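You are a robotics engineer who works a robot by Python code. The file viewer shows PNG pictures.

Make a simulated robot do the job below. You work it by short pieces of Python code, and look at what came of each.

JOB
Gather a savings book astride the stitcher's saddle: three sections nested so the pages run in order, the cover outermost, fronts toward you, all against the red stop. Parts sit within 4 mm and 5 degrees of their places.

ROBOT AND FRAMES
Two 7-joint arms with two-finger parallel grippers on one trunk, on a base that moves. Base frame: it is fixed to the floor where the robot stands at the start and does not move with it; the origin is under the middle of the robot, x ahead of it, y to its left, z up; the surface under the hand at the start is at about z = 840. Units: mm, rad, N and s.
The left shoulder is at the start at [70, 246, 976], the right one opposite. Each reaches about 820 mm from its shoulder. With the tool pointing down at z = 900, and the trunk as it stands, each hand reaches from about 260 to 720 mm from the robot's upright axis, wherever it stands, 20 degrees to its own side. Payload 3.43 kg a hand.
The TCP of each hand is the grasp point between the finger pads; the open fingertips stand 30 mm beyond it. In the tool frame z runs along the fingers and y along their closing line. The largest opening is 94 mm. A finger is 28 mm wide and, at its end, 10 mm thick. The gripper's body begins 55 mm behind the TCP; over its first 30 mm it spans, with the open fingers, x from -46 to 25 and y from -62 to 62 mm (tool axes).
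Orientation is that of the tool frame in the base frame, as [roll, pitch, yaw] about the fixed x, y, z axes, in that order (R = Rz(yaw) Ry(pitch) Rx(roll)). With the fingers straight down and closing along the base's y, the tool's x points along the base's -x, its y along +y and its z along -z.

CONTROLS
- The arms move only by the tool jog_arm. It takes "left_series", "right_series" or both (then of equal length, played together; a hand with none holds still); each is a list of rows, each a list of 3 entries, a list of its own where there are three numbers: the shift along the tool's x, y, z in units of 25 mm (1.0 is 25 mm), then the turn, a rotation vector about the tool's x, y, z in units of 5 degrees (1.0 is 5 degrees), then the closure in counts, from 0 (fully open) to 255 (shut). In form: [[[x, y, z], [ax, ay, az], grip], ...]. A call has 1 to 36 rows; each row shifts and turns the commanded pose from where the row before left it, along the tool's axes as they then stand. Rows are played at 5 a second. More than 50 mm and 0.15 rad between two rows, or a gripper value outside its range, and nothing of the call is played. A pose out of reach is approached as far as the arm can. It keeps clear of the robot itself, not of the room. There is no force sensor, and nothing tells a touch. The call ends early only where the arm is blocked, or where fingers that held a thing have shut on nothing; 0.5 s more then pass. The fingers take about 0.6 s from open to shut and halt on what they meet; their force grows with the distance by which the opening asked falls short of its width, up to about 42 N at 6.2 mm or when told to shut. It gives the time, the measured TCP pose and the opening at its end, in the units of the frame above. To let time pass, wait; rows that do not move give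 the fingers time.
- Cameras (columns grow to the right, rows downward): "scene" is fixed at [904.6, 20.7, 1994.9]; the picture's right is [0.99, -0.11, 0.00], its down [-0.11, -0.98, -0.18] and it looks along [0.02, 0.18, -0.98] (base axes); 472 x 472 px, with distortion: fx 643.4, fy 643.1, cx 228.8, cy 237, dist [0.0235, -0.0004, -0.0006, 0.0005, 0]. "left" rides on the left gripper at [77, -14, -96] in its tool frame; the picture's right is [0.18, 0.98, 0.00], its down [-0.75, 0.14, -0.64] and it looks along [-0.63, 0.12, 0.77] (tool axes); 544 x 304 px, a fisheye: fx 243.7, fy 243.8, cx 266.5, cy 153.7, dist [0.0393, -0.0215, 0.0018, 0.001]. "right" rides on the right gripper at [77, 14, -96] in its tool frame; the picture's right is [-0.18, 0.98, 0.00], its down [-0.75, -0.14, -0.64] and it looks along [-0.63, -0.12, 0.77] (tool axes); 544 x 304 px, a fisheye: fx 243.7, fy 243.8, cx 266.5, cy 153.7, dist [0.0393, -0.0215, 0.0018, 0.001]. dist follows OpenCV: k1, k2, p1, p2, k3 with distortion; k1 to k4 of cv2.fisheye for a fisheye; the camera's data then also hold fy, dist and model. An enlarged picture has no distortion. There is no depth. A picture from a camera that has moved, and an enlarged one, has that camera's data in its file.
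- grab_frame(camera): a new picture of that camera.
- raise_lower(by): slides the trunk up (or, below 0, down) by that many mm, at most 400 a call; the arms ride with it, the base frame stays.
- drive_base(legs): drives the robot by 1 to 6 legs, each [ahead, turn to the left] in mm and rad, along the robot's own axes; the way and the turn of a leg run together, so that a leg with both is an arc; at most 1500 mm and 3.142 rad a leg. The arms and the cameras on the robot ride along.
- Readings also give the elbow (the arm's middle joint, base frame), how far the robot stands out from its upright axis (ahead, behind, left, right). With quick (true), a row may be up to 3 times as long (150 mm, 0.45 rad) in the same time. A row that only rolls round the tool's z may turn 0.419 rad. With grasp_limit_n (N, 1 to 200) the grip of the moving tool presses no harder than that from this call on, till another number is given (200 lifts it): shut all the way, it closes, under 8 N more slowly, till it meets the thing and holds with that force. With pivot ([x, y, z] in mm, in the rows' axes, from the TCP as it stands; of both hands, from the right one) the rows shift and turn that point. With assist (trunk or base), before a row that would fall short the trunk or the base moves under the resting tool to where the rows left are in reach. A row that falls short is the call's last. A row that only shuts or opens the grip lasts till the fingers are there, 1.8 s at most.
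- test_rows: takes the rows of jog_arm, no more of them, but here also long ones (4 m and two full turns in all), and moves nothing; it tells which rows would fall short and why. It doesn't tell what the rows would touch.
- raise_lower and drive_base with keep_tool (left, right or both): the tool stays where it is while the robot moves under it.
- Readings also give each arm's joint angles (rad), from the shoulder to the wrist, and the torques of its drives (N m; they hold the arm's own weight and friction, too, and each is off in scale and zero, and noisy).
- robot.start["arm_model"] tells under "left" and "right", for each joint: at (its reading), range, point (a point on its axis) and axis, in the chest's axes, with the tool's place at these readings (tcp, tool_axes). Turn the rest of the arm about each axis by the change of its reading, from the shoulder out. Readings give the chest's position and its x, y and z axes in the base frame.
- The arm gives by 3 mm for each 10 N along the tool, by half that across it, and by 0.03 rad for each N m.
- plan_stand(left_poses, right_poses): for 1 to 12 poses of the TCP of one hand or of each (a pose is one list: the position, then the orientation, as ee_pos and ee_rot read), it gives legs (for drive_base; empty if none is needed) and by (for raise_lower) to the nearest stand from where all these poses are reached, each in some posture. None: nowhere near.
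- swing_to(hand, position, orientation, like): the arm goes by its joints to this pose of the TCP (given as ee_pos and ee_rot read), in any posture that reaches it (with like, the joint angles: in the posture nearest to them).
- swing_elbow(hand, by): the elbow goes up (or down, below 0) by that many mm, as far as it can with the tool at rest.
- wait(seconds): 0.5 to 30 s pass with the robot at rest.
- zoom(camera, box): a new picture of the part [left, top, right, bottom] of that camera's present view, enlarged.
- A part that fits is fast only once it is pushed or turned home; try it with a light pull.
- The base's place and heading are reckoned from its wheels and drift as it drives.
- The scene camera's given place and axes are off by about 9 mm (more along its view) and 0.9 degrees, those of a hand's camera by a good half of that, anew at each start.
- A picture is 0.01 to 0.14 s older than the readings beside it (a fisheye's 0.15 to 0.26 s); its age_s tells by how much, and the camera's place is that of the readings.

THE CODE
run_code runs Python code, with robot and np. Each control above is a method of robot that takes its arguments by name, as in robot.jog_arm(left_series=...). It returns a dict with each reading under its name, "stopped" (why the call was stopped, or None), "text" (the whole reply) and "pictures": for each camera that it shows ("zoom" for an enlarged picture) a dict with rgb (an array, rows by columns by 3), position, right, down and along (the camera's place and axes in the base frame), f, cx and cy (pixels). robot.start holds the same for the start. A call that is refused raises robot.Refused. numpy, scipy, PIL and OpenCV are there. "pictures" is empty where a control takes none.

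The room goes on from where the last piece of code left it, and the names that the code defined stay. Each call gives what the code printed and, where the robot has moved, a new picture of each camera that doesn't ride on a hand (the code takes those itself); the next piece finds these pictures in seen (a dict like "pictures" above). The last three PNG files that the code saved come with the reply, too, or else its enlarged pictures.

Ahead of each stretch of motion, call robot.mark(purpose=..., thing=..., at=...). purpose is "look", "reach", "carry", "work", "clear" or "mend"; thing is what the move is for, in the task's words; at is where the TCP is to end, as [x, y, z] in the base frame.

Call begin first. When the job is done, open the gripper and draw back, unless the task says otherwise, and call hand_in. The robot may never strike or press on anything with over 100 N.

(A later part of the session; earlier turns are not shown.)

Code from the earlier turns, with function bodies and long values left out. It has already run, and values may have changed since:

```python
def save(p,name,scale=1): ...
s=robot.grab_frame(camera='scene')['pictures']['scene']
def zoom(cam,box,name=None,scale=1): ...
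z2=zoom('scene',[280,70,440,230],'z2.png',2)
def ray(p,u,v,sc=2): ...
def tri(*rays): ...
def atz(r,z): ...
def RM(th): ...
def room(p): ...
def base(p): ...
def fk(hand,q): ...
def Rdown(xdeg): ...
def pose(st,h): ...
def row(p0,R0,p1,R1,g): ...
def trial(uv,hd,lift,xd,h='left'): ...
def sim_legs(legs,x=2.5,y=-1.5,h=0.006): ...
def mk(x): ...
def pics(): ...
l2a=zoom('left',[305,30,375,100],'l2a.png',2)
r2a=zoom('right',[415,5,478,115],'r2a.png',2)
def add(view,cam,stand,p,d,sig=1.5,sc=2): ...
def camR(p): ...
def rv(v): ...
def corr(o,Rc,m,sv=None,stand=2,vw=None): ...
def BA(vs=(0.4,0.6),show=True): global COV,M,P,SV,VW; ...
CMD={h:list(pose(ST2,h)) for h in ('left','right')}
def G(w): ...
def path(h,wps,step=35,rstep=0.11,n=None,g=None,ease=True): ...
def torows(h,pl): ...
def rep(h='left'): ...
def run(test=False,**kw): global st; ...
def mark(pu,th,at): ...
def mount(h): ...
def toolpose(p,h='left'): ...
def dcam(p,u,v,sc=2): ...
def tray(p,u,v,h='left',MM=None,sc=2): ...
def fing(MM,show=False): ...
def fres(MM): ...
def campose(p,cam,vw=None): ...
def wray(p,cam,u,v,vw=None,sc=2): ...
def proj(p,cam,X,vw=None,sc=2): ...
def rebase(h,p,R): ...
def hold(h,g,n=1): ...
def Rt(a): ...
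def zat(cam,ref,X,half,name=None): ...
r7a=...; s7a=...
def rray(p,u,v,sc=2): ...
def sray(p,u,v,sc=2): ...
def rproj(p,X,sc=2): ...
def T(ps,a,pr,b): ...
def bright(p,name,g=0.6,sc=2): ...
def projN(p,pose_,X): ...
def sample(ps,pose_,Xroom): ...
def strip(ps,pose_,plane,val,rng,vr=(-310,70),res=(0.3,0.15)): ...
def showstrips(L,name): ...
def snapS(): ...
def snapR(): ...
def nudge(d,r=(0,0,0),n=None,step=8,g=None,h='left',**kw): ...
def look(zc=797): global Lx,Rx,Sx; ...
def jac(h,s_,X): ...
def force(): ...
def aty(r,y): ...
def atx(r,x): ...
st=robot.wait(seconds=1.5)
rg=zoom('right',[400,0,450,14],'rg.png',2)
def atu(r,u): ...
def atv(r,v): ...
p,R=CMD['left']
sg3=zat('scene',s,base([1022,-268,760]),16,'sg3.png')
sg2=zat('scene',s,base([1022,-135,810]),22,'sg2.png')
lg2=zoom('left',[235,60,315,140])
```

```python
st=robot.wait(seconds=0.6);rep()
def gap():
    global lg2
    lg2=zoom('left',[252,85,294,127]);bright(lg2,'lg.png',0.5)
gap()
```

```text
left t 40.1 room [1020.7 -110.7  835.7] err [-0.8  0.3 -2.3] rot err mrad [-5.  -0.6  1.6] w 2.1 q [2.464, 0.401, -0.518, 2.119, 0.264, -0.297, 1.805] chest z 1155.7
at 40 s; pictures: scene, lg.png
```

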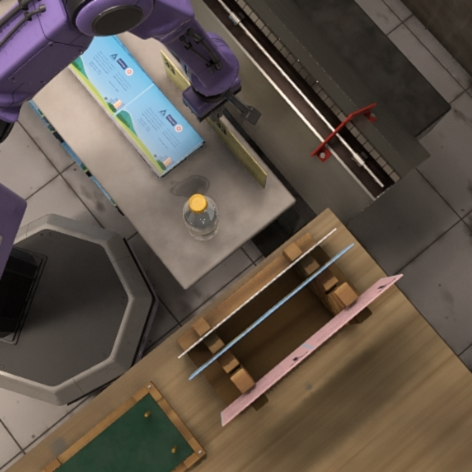

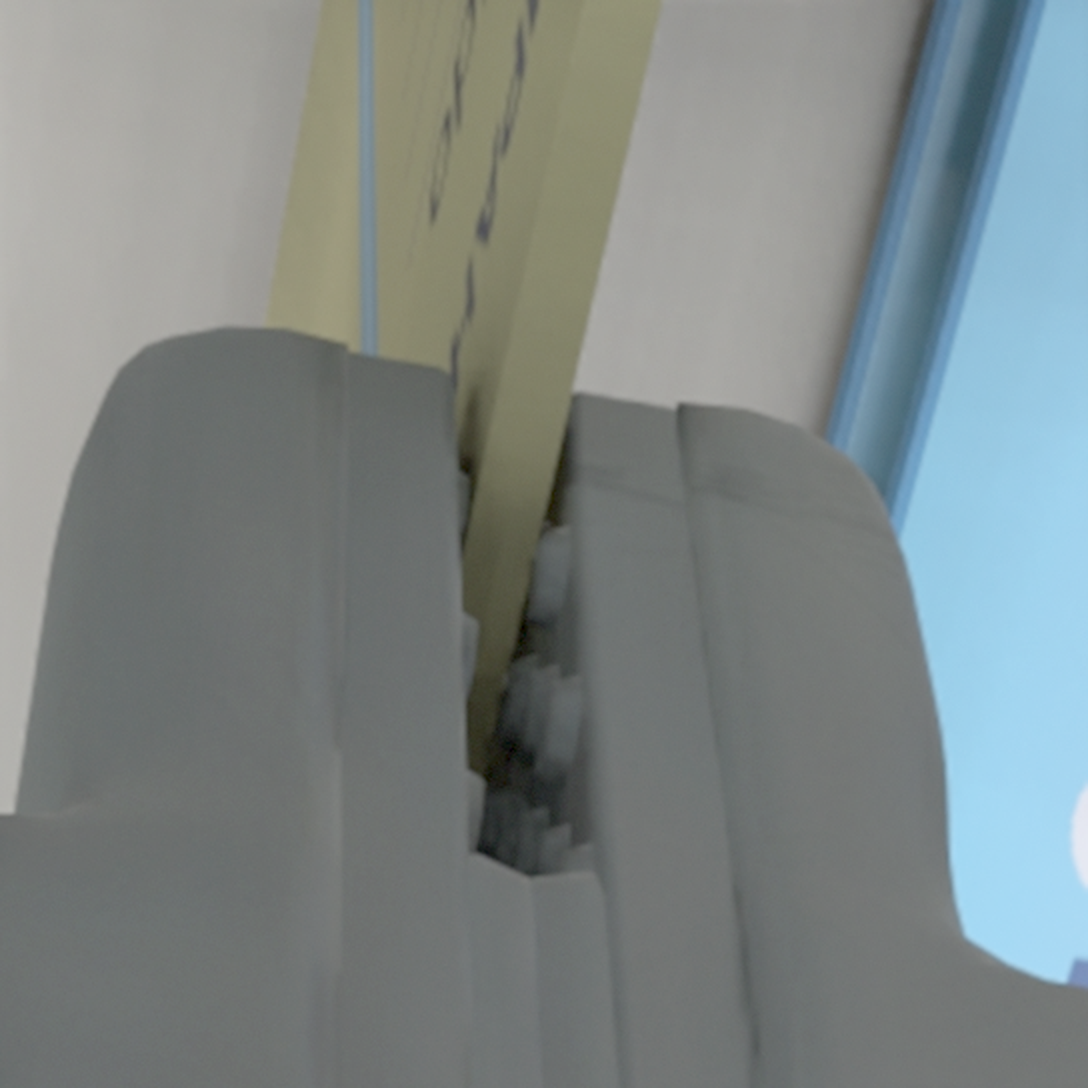

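```python
print(atz(tray(lg2,581,0),18.5),atz(tray(lg2,662,0),18.5),atz(tray(lg2,347,347),24),atz(tray(lg2,679,404),24))
run(left=hold('left',250,3));gap()
```

```text
[28.  -1.  18.5] [28.4  1.2 18.5] [14.5 -5.  24. ] [14.5  5.1 24. ]
left t 40.8 room [1020.7 -110.7  835.7] err [-0.8  0.3 -2.3] rot err mrad [-5.  -0.6  1.6] w 2.1 q [2.464, 0.401, -0.518, 2.119, 0.264, -0.297, 1.805] chest z 1155.7
at 41 s; pictures: scene, lg.png
```

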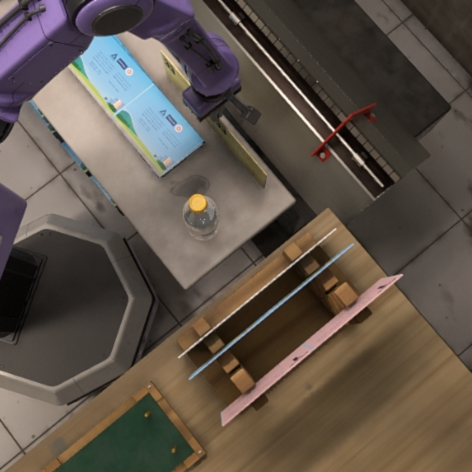

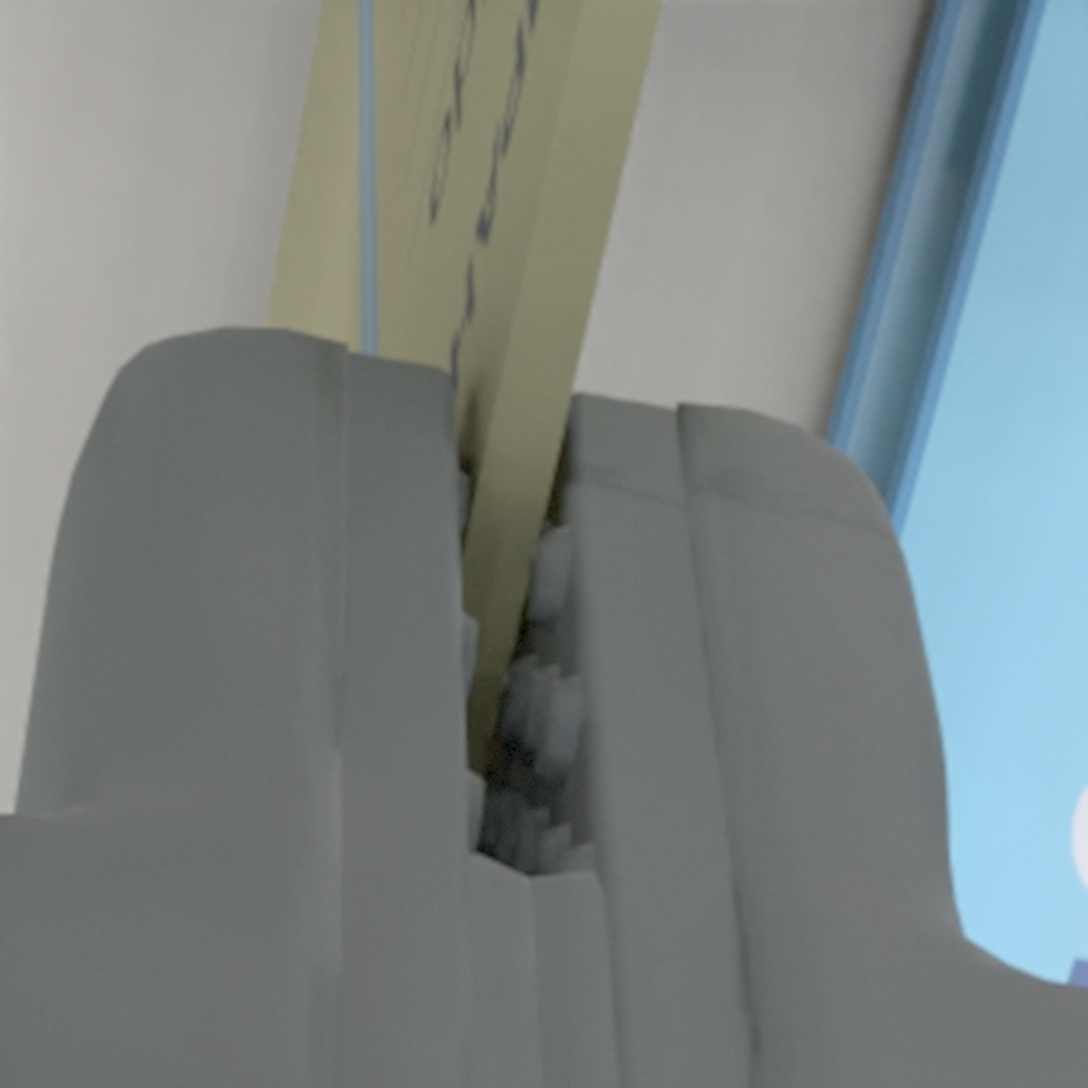

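```python
lgA=lg2
mark('carry','the innermost section (page 33)',base([1214,-118,900]))
nudge([0,0,3],n=2);st=robot.wait(seconds=0.5);gap()
sg3=zat('scene',s,base([1022,-268,760]),16,'sg3.png')
```

```text
left t 41.6 room [1021.2 -111.8  838.9] err [-0.3 -0.8 -2.1] rot err mrad [-5.  -0.6  1.6] w 2.1 q [2.471, 0.393, -0.518, 2.121, 0.269, -0.309, 1.81] chest z 1155.7
at 42 s; pictures: scene, lg.png, sg3.png
```

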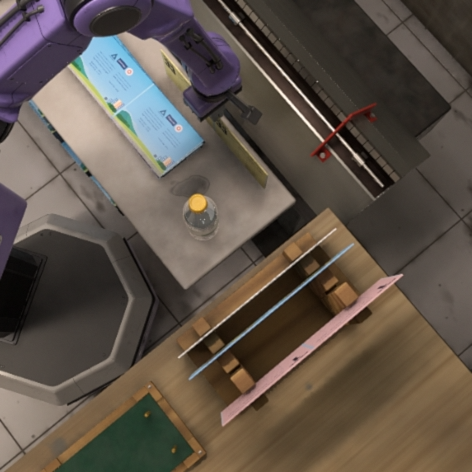

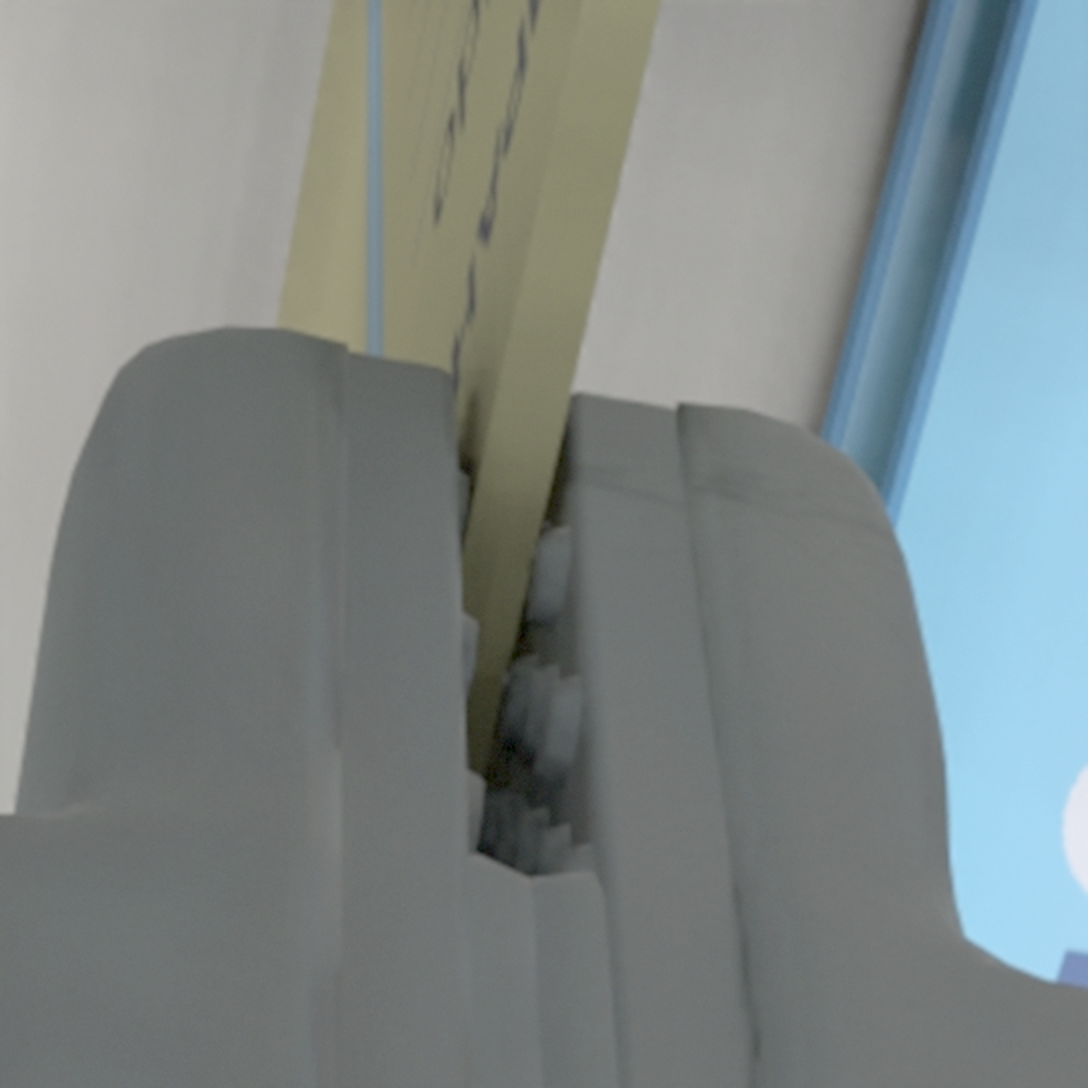

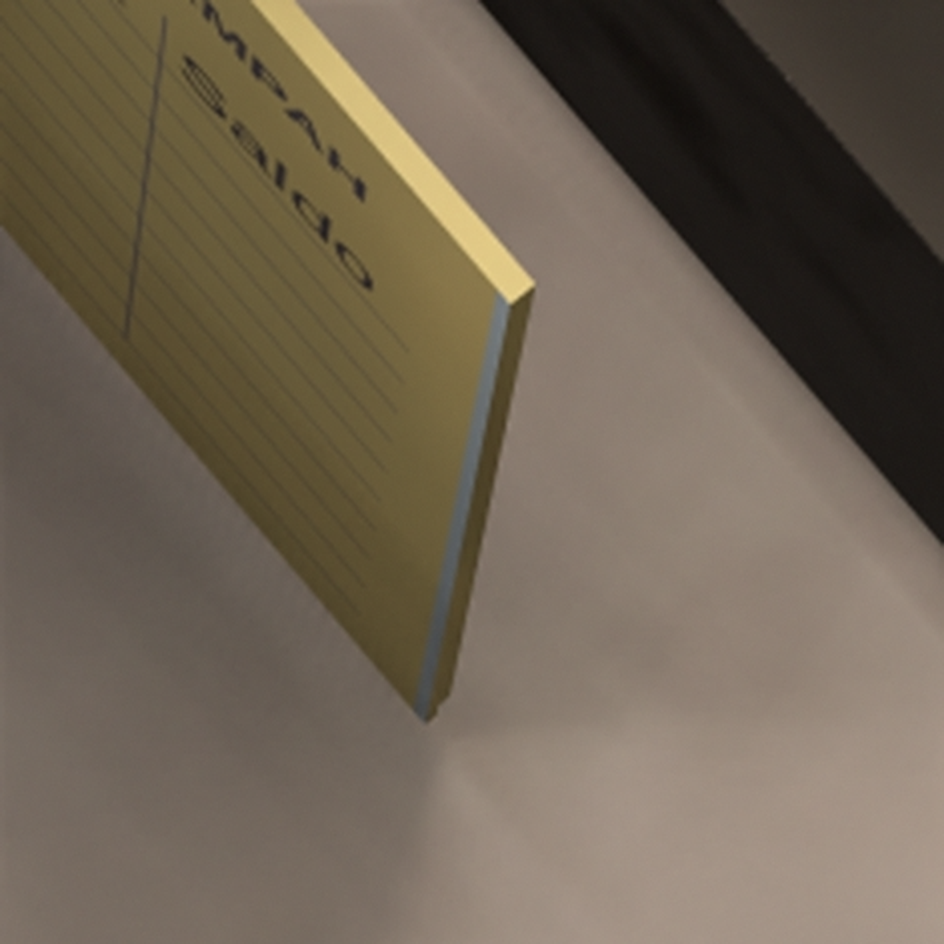

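```python
R1=CMD['left'][1]
ok=run(left=path('left',[(base([1045,-112,885]),R1),(base([1150,-114,932]),R1),(base([1195,-116.5,933]),R1),(base([1208,-117,931]),R1)],step=18))
st=robot.wait(seconds=0.5);look();force()
```

```text
left t 45.7 room [1207.3 -115.   929.5] err [-0.7  2.  -1.5] rot err mrad [-5.   2.6  5.6] w 2.1 q [2.379, 0.522, -0.586, 1.388, 0.38, -1.012, 1.995] chest z 1156.1
cam-based tcp [1207.6 -115.7  928.2] rot vs level [-2.6 -0.3  1.5]
force on the sheet [-0.1 -0.3 -0.5] [12.62, -9.7, -1.93, -6.64, 0.08, 0.01, 0.04]
at 46 s; pictures: scene, st.png, lx.png, sx.png
```

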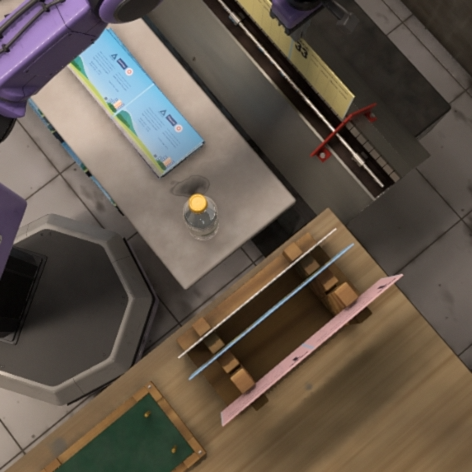

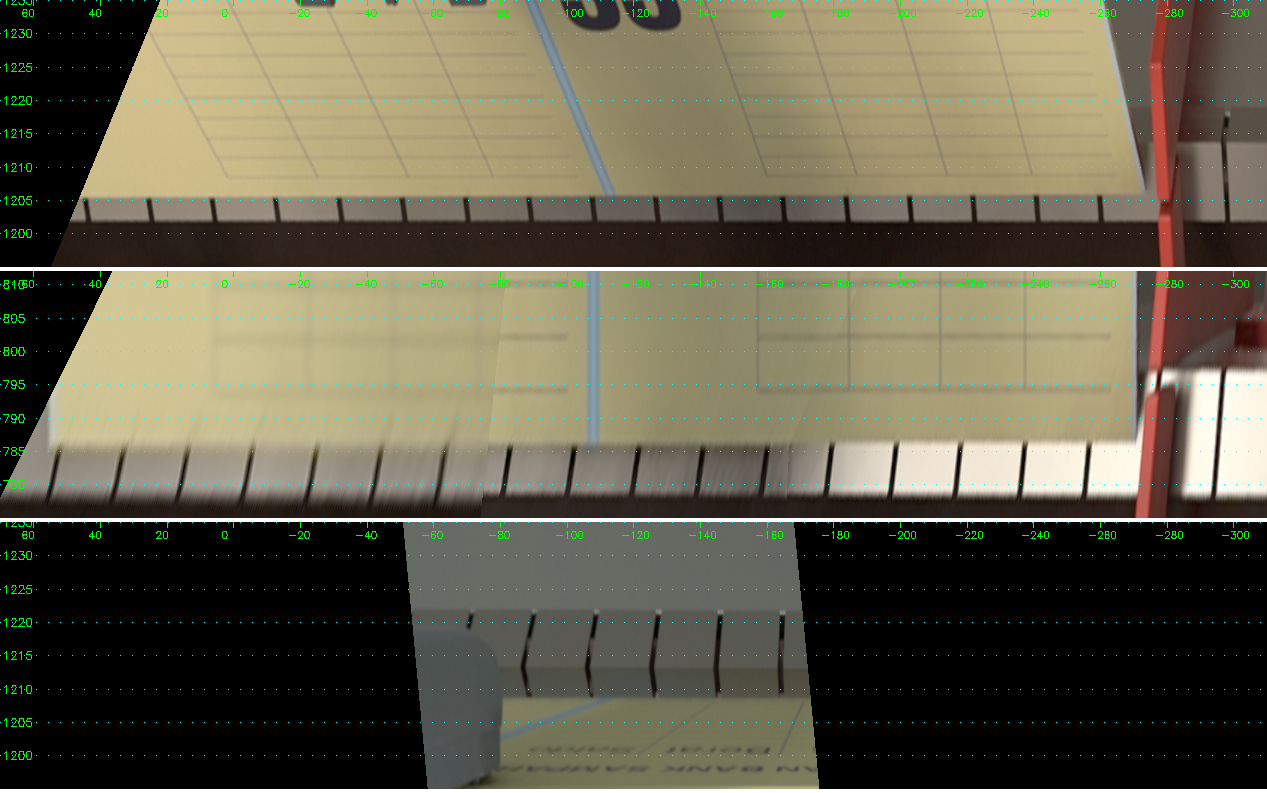

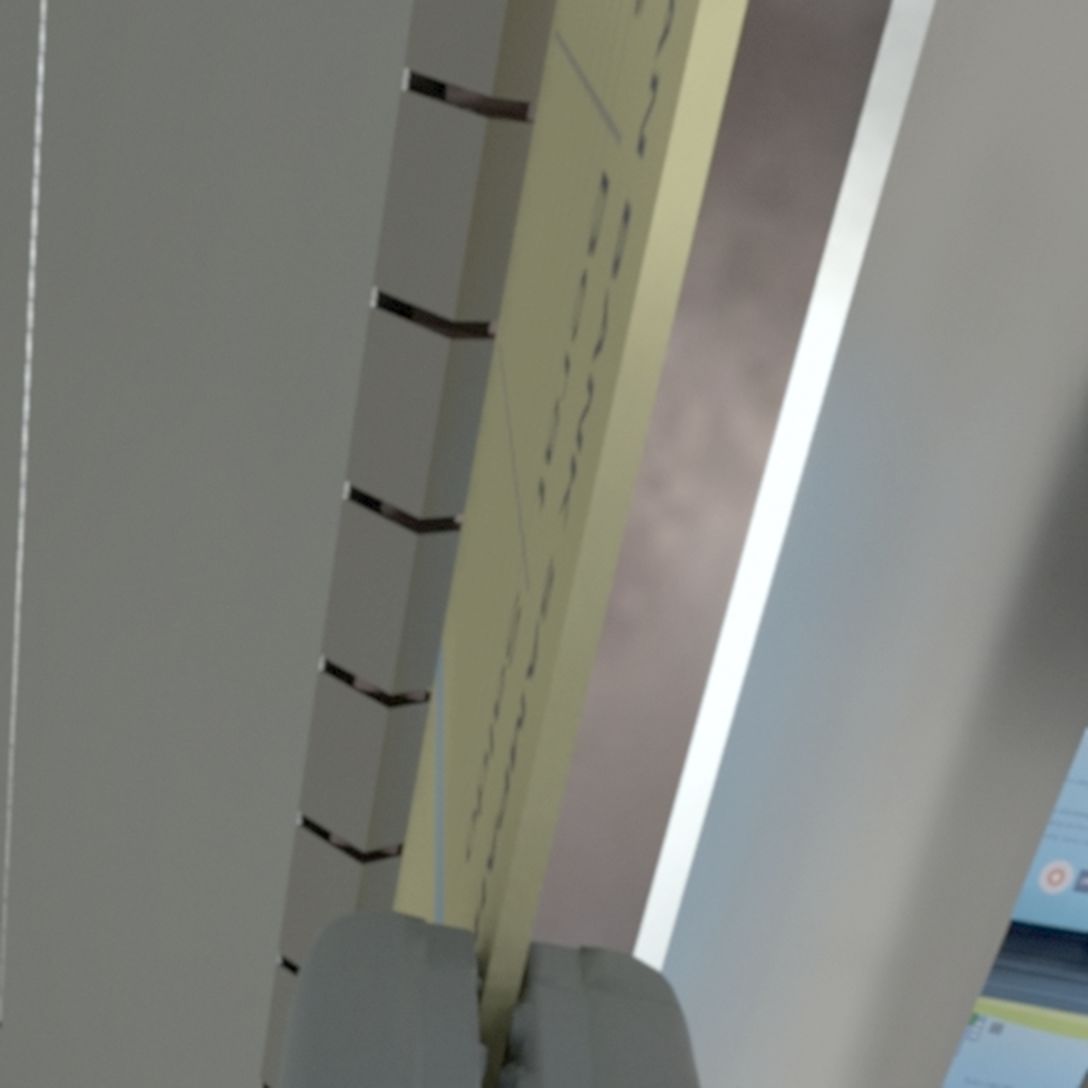

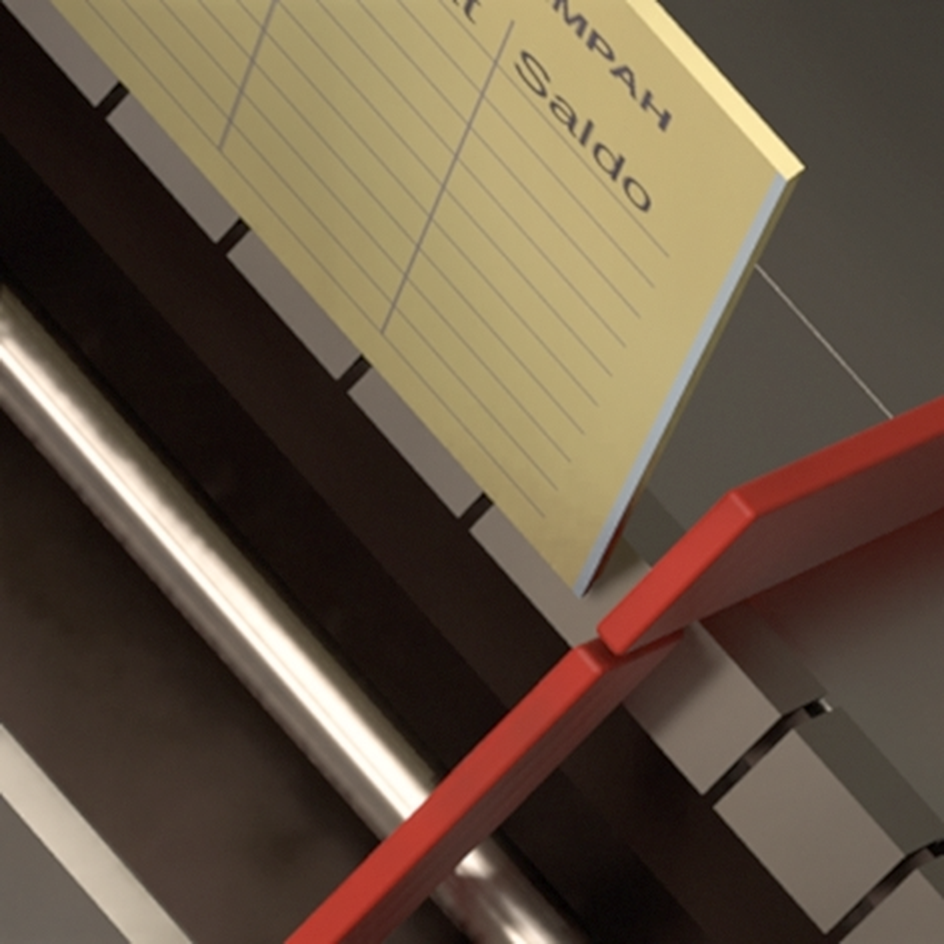

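```python
mark('work','the innermost section (page 33): open it on the ridge',CMD['left'][0]+base([19,0,0.3]))
nudge([19,0,0.3],n=7);st=robot.wait(seconds=0.5);look();force()
```

```text
left t 47.9 room [1226.8 -117.3  929.7] err [-0.2 -0.3 -1.6] rot err mrad [-5.   2.6  5.6] w 2.6 q [2.325, 0.559, -0.564, 1.278, 0.398, -1.075, 2.012] chest z 1156.1
cam-based tcp [1225.6 -116.2  929.2] rot vs level [-0.1  2.5  1.2]
force on the sheet [-0.2 -0.1 -0.8] [12.94, -9.91, -1.73, -6.74, 0.08, 0.07, 0.01]
at 48 s; pictures: scene, st.png, lx.png, sx.png
```

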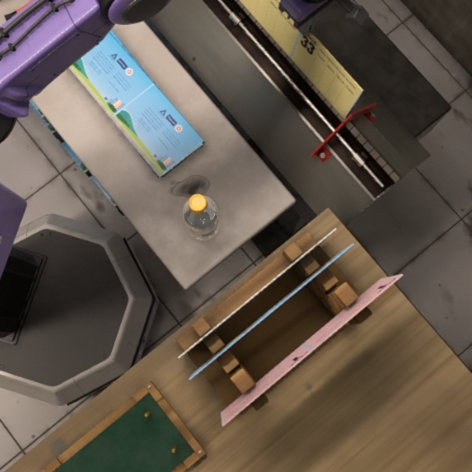

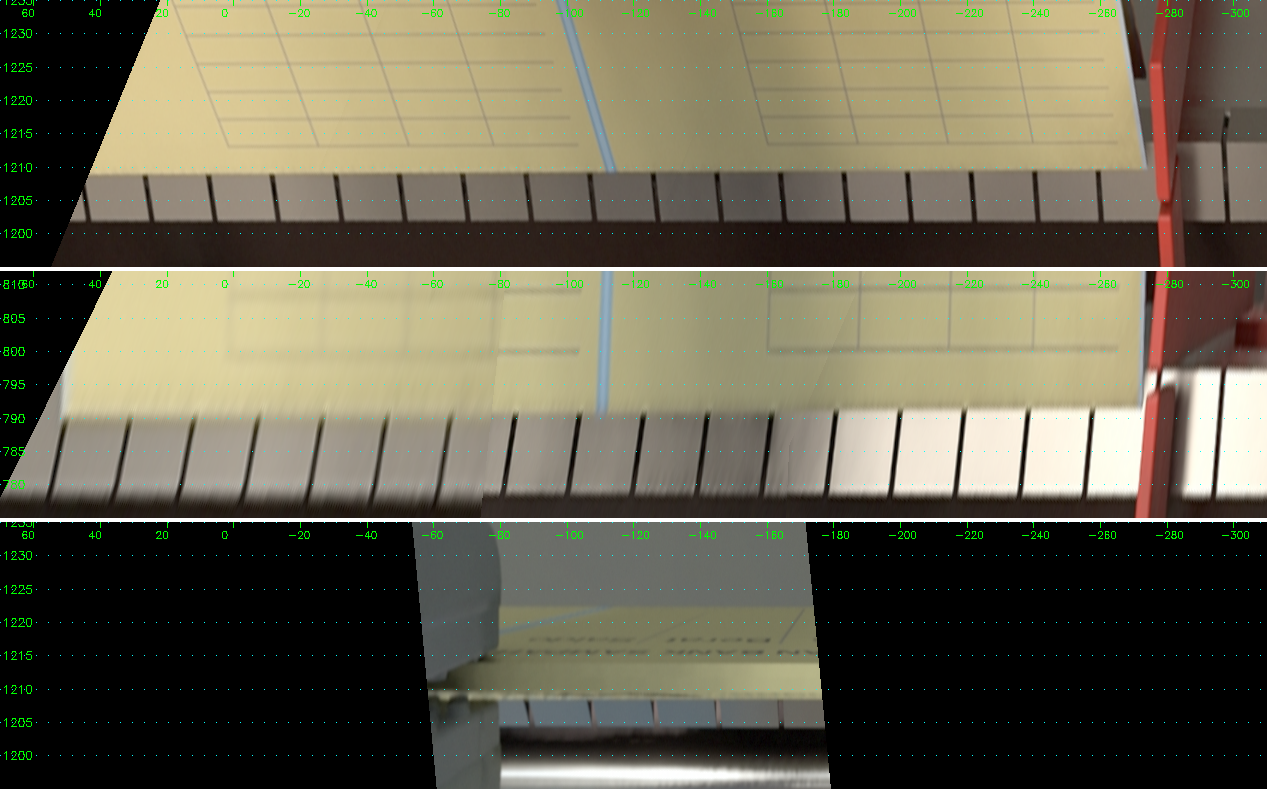

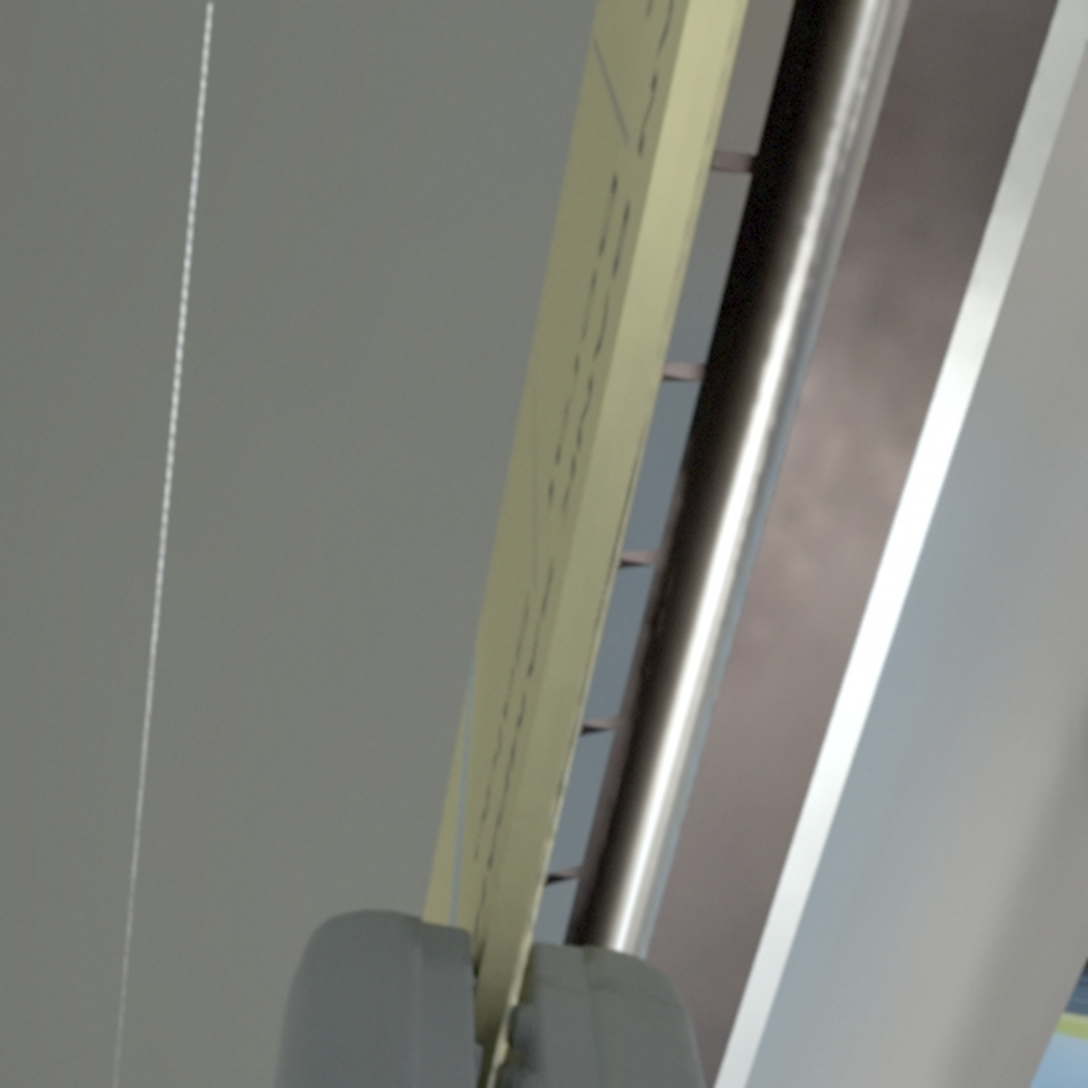

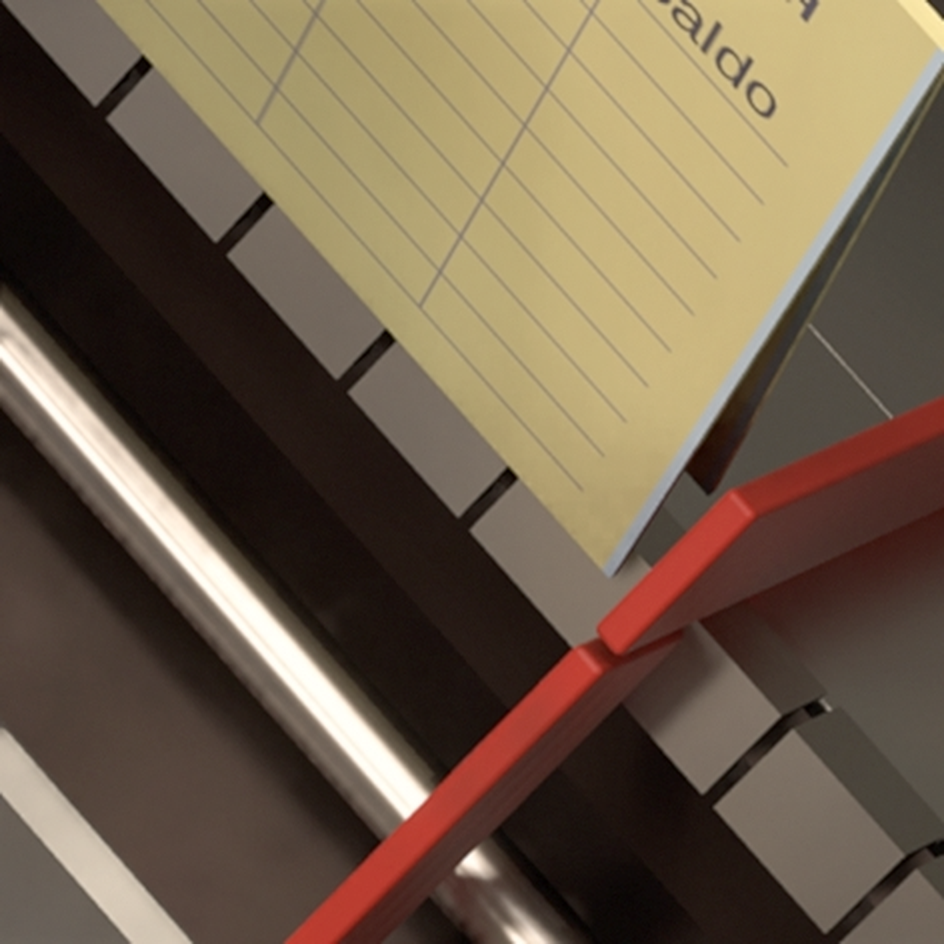

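```python
print('stop faces',T(s7a,(589,611),r7a,(331,710)),T(s7a,(603,627),r7a,(319,721)),atu(sray(s7a,589,611),1214),atu(sray(s7a,603,627),1214))
def look2(ur=(1120,1310)):
    global Sx,Rx,Lx,sx,rx
    Sx=snapS()+[zoom('scene',[260,90,340,170]),zoom('scene',[180,0,400,220])]
    sx=zoom('scene',[302,88,382,168]);bright(sx,'sx.png',0.8)
    Lx=zoom('left',[180,0,380,130]);bright(Lx,'lx.png')
    rx=zoom('right',[436,6,484,50],'rx.png',2)
    print('cam-based tcp',room(toolpose(Lx)[0]))
p,R=CMD['left'];ZC=p[2]
mark('carry','the innermost section (page 33)',base([1214.5,-121,850]))
run(left=path('left',[(base([1224,-117.5,ZC-5]),R),(base([1216,-118.5,ZC-13]),R),(base([1214.5,-119,ZC-22]),R)],step=4))
look2();force()
```

```text
stop faces (array([1214.2, -279.5,  827.4]), np.float64(0.2)) (array([1214.3, -282.8,  826.9]), np.float64(0.29)) [1214.  -279.8  828.1] [1214.  -283.2  828. ]
left t 50.4 room [1214.1 -119.3  907.5] err [-0.4 -0.3 -1.8] rot err mrad [-6.  -0.6  3.6] w 2.8 q [2.304, 0.55, -0.55, 1.335, 0.387, -0.991, 1.984] chest z 1156.1
cam-based tcp [1213.4 -119.1  907.2]
force on the sheet [-0.4  0.1  3. ] [11.55, -8.32, -1.29, -6.18, 0.17, 0.11, 0.07]
at 50 s; pictures: scene, sx.png, lx.png, rx.png
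```

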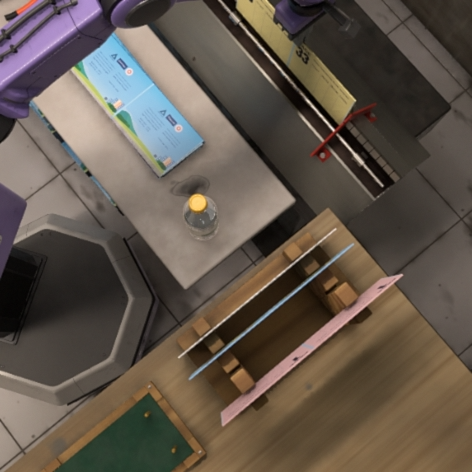

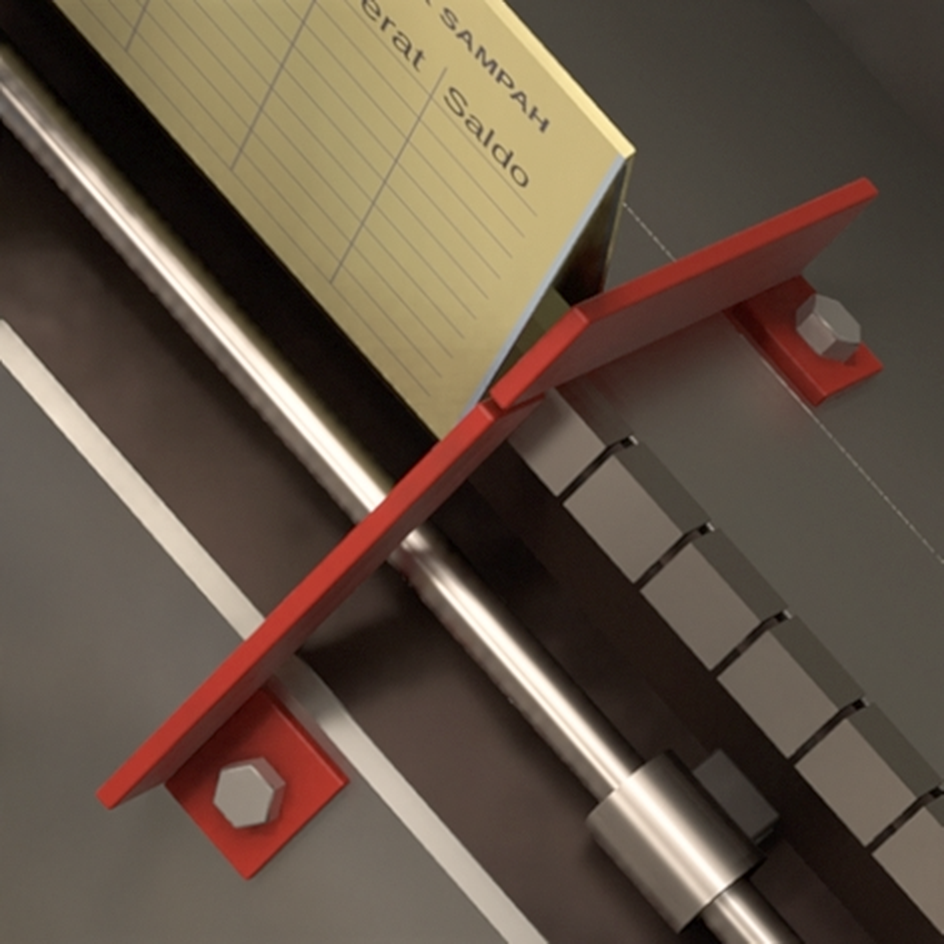

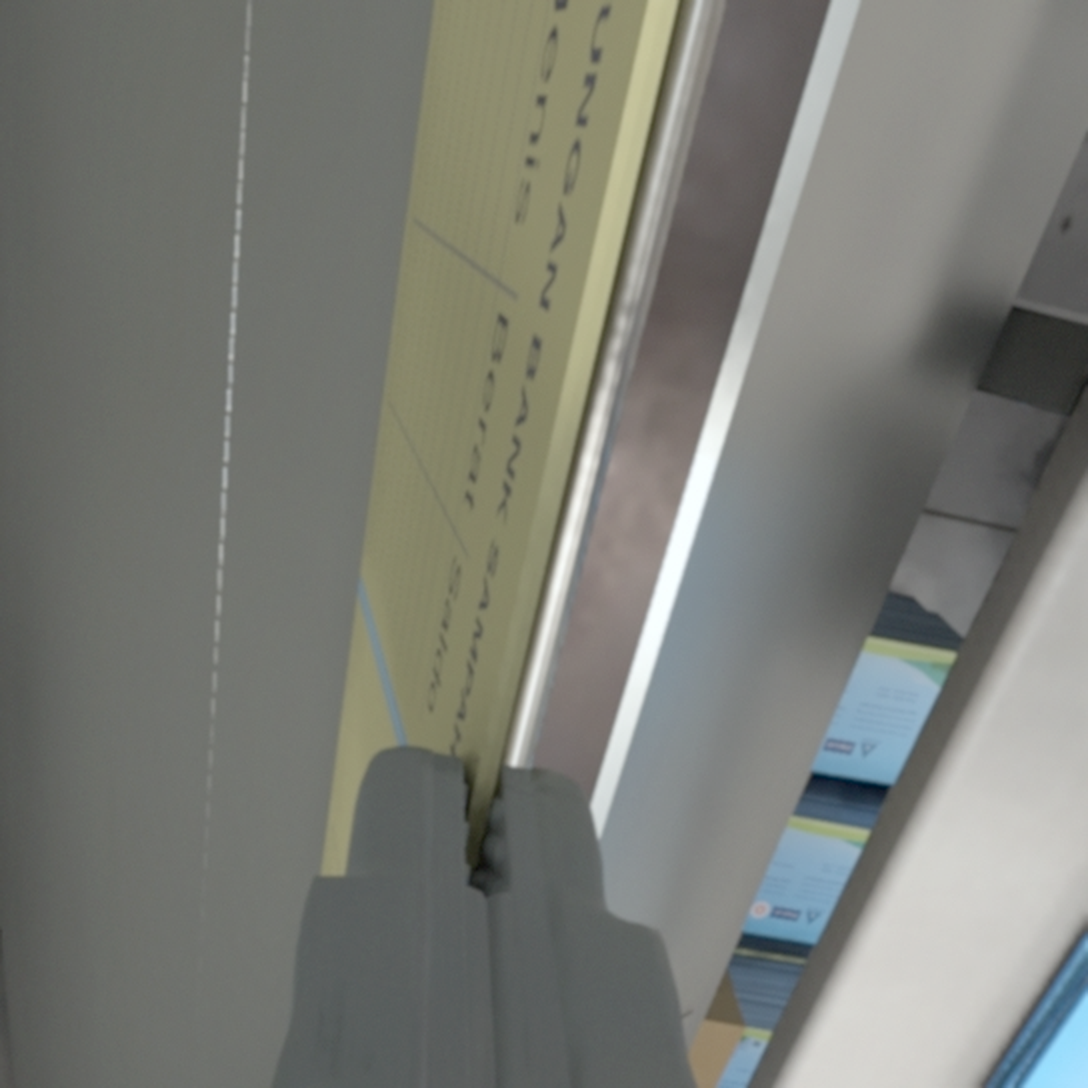

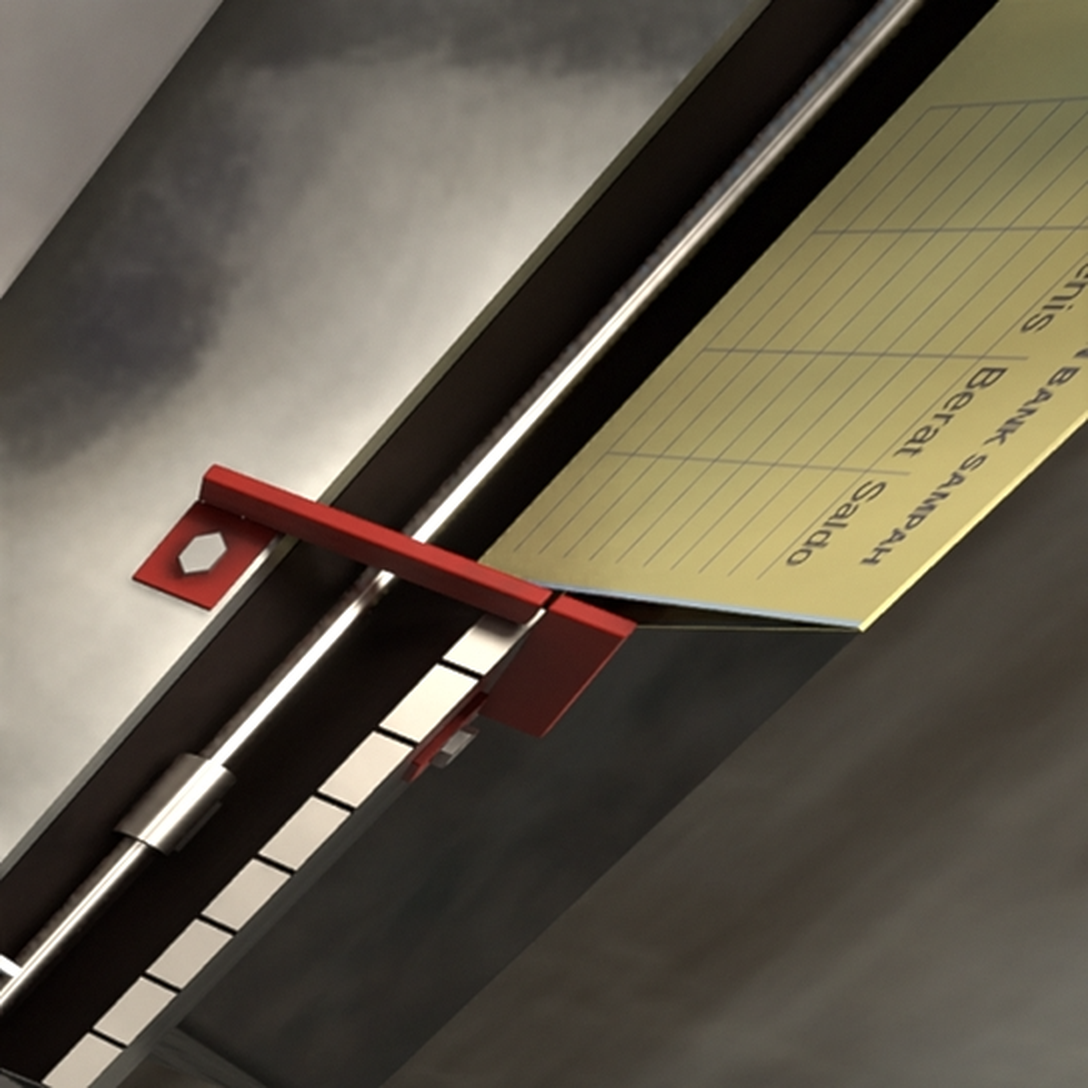

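```python
print('ref',T(sx,(576,307),rx,(636,625)),T(sx,(97,794),rx,(216,464)))
print('line',T(sx,(332,284),rx,(609,452)),T(sx,(232,169),rx,(704,350)))
print('top',T(sx,(629,155),rx,(862,630)))
print('edge scene',atz(sray(sx,440,441),774),room(atz(sray(sx,440,441),774)),room(atz(rray(rx,479,563),774)))
print('back edge',room(atz(wray(Lx,'left',434,0),777)),room(atz(wray(Lx,'left',360,577),777)))
print('rod',T(sx,(672,840),rx,(174,802)))
for n,a,b in [('groove floor corner',(660,680),(308,662))]: print(n,T(z2,a,r2a,b))
o,d=wray(l2a,'left',166,962,VW['L2']);print(atv((o,d),-429.5))
```

```text
ref (array([1213.6, -280.2,  828.5]), np.float64(0.11)) (array([1127. , -280.1,  743.4]), np.float64(0.07))
line (array([1201.8, -244.1,  784.1]), np.float64(0.36)) (array([1202.4, -218.6,  783.1]), np.float64(0.01))
top (array([1212.6, -277. ,  889.1]), np.float64(0.15))
edge scene [1148.9  446.4  774. ] [1201.6 -274.6  774. ] [1203.1 -272.3  774. ]
back edge [1231.5 -200.6  777. ] [1231.7 -117.2  777. ]
rod (array([1192.2, -348.6,  756.8]), np.float64(0.22))
groove floor corner (array([1210. , -429. ,  748.9]), np.float64(0.13))
[1209.2 -429.5  746.3]
at 50 s; pictures: none, as the robot has not moved
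```

```python
R=CMD['left'][1]
def H(x,y,v=-119): return base([1214.7+x,v,818.3+y])
def gapm():
    gap();print('cam tcp',room(toolpose(lg2)[0]))
gap();lgB=lg2;bright(lgB,'lgB.png',0.5)
run(left=path('left',[(H(-15,92),R),(H(-36,88),R)],step=6))
sx=zoom('scene',[292,88,372,168]);bright(sx,'sx.png',0.8);gapm();force()
```

```text
left t 52.3 room [1177.9 -119.   904. ] err [-0.8 -0.  -2.3] rot err mrad [-4.  -1.6  2.6] w 3.8 q [2.388, 0.485, -0.583, 1.532, 0.367, -0.866, 1.944] chest z 1156.0
cam tcp [1177.2 -117.9  904.1]
force on the sheet [ 0.4 -0.3  2. ] [12.03, -8.86, -1.85, -5.44, 0.15, -0.1, 0.1]
at 52 s; pictures: scene, lgB.png, sx.png, lg.png
```

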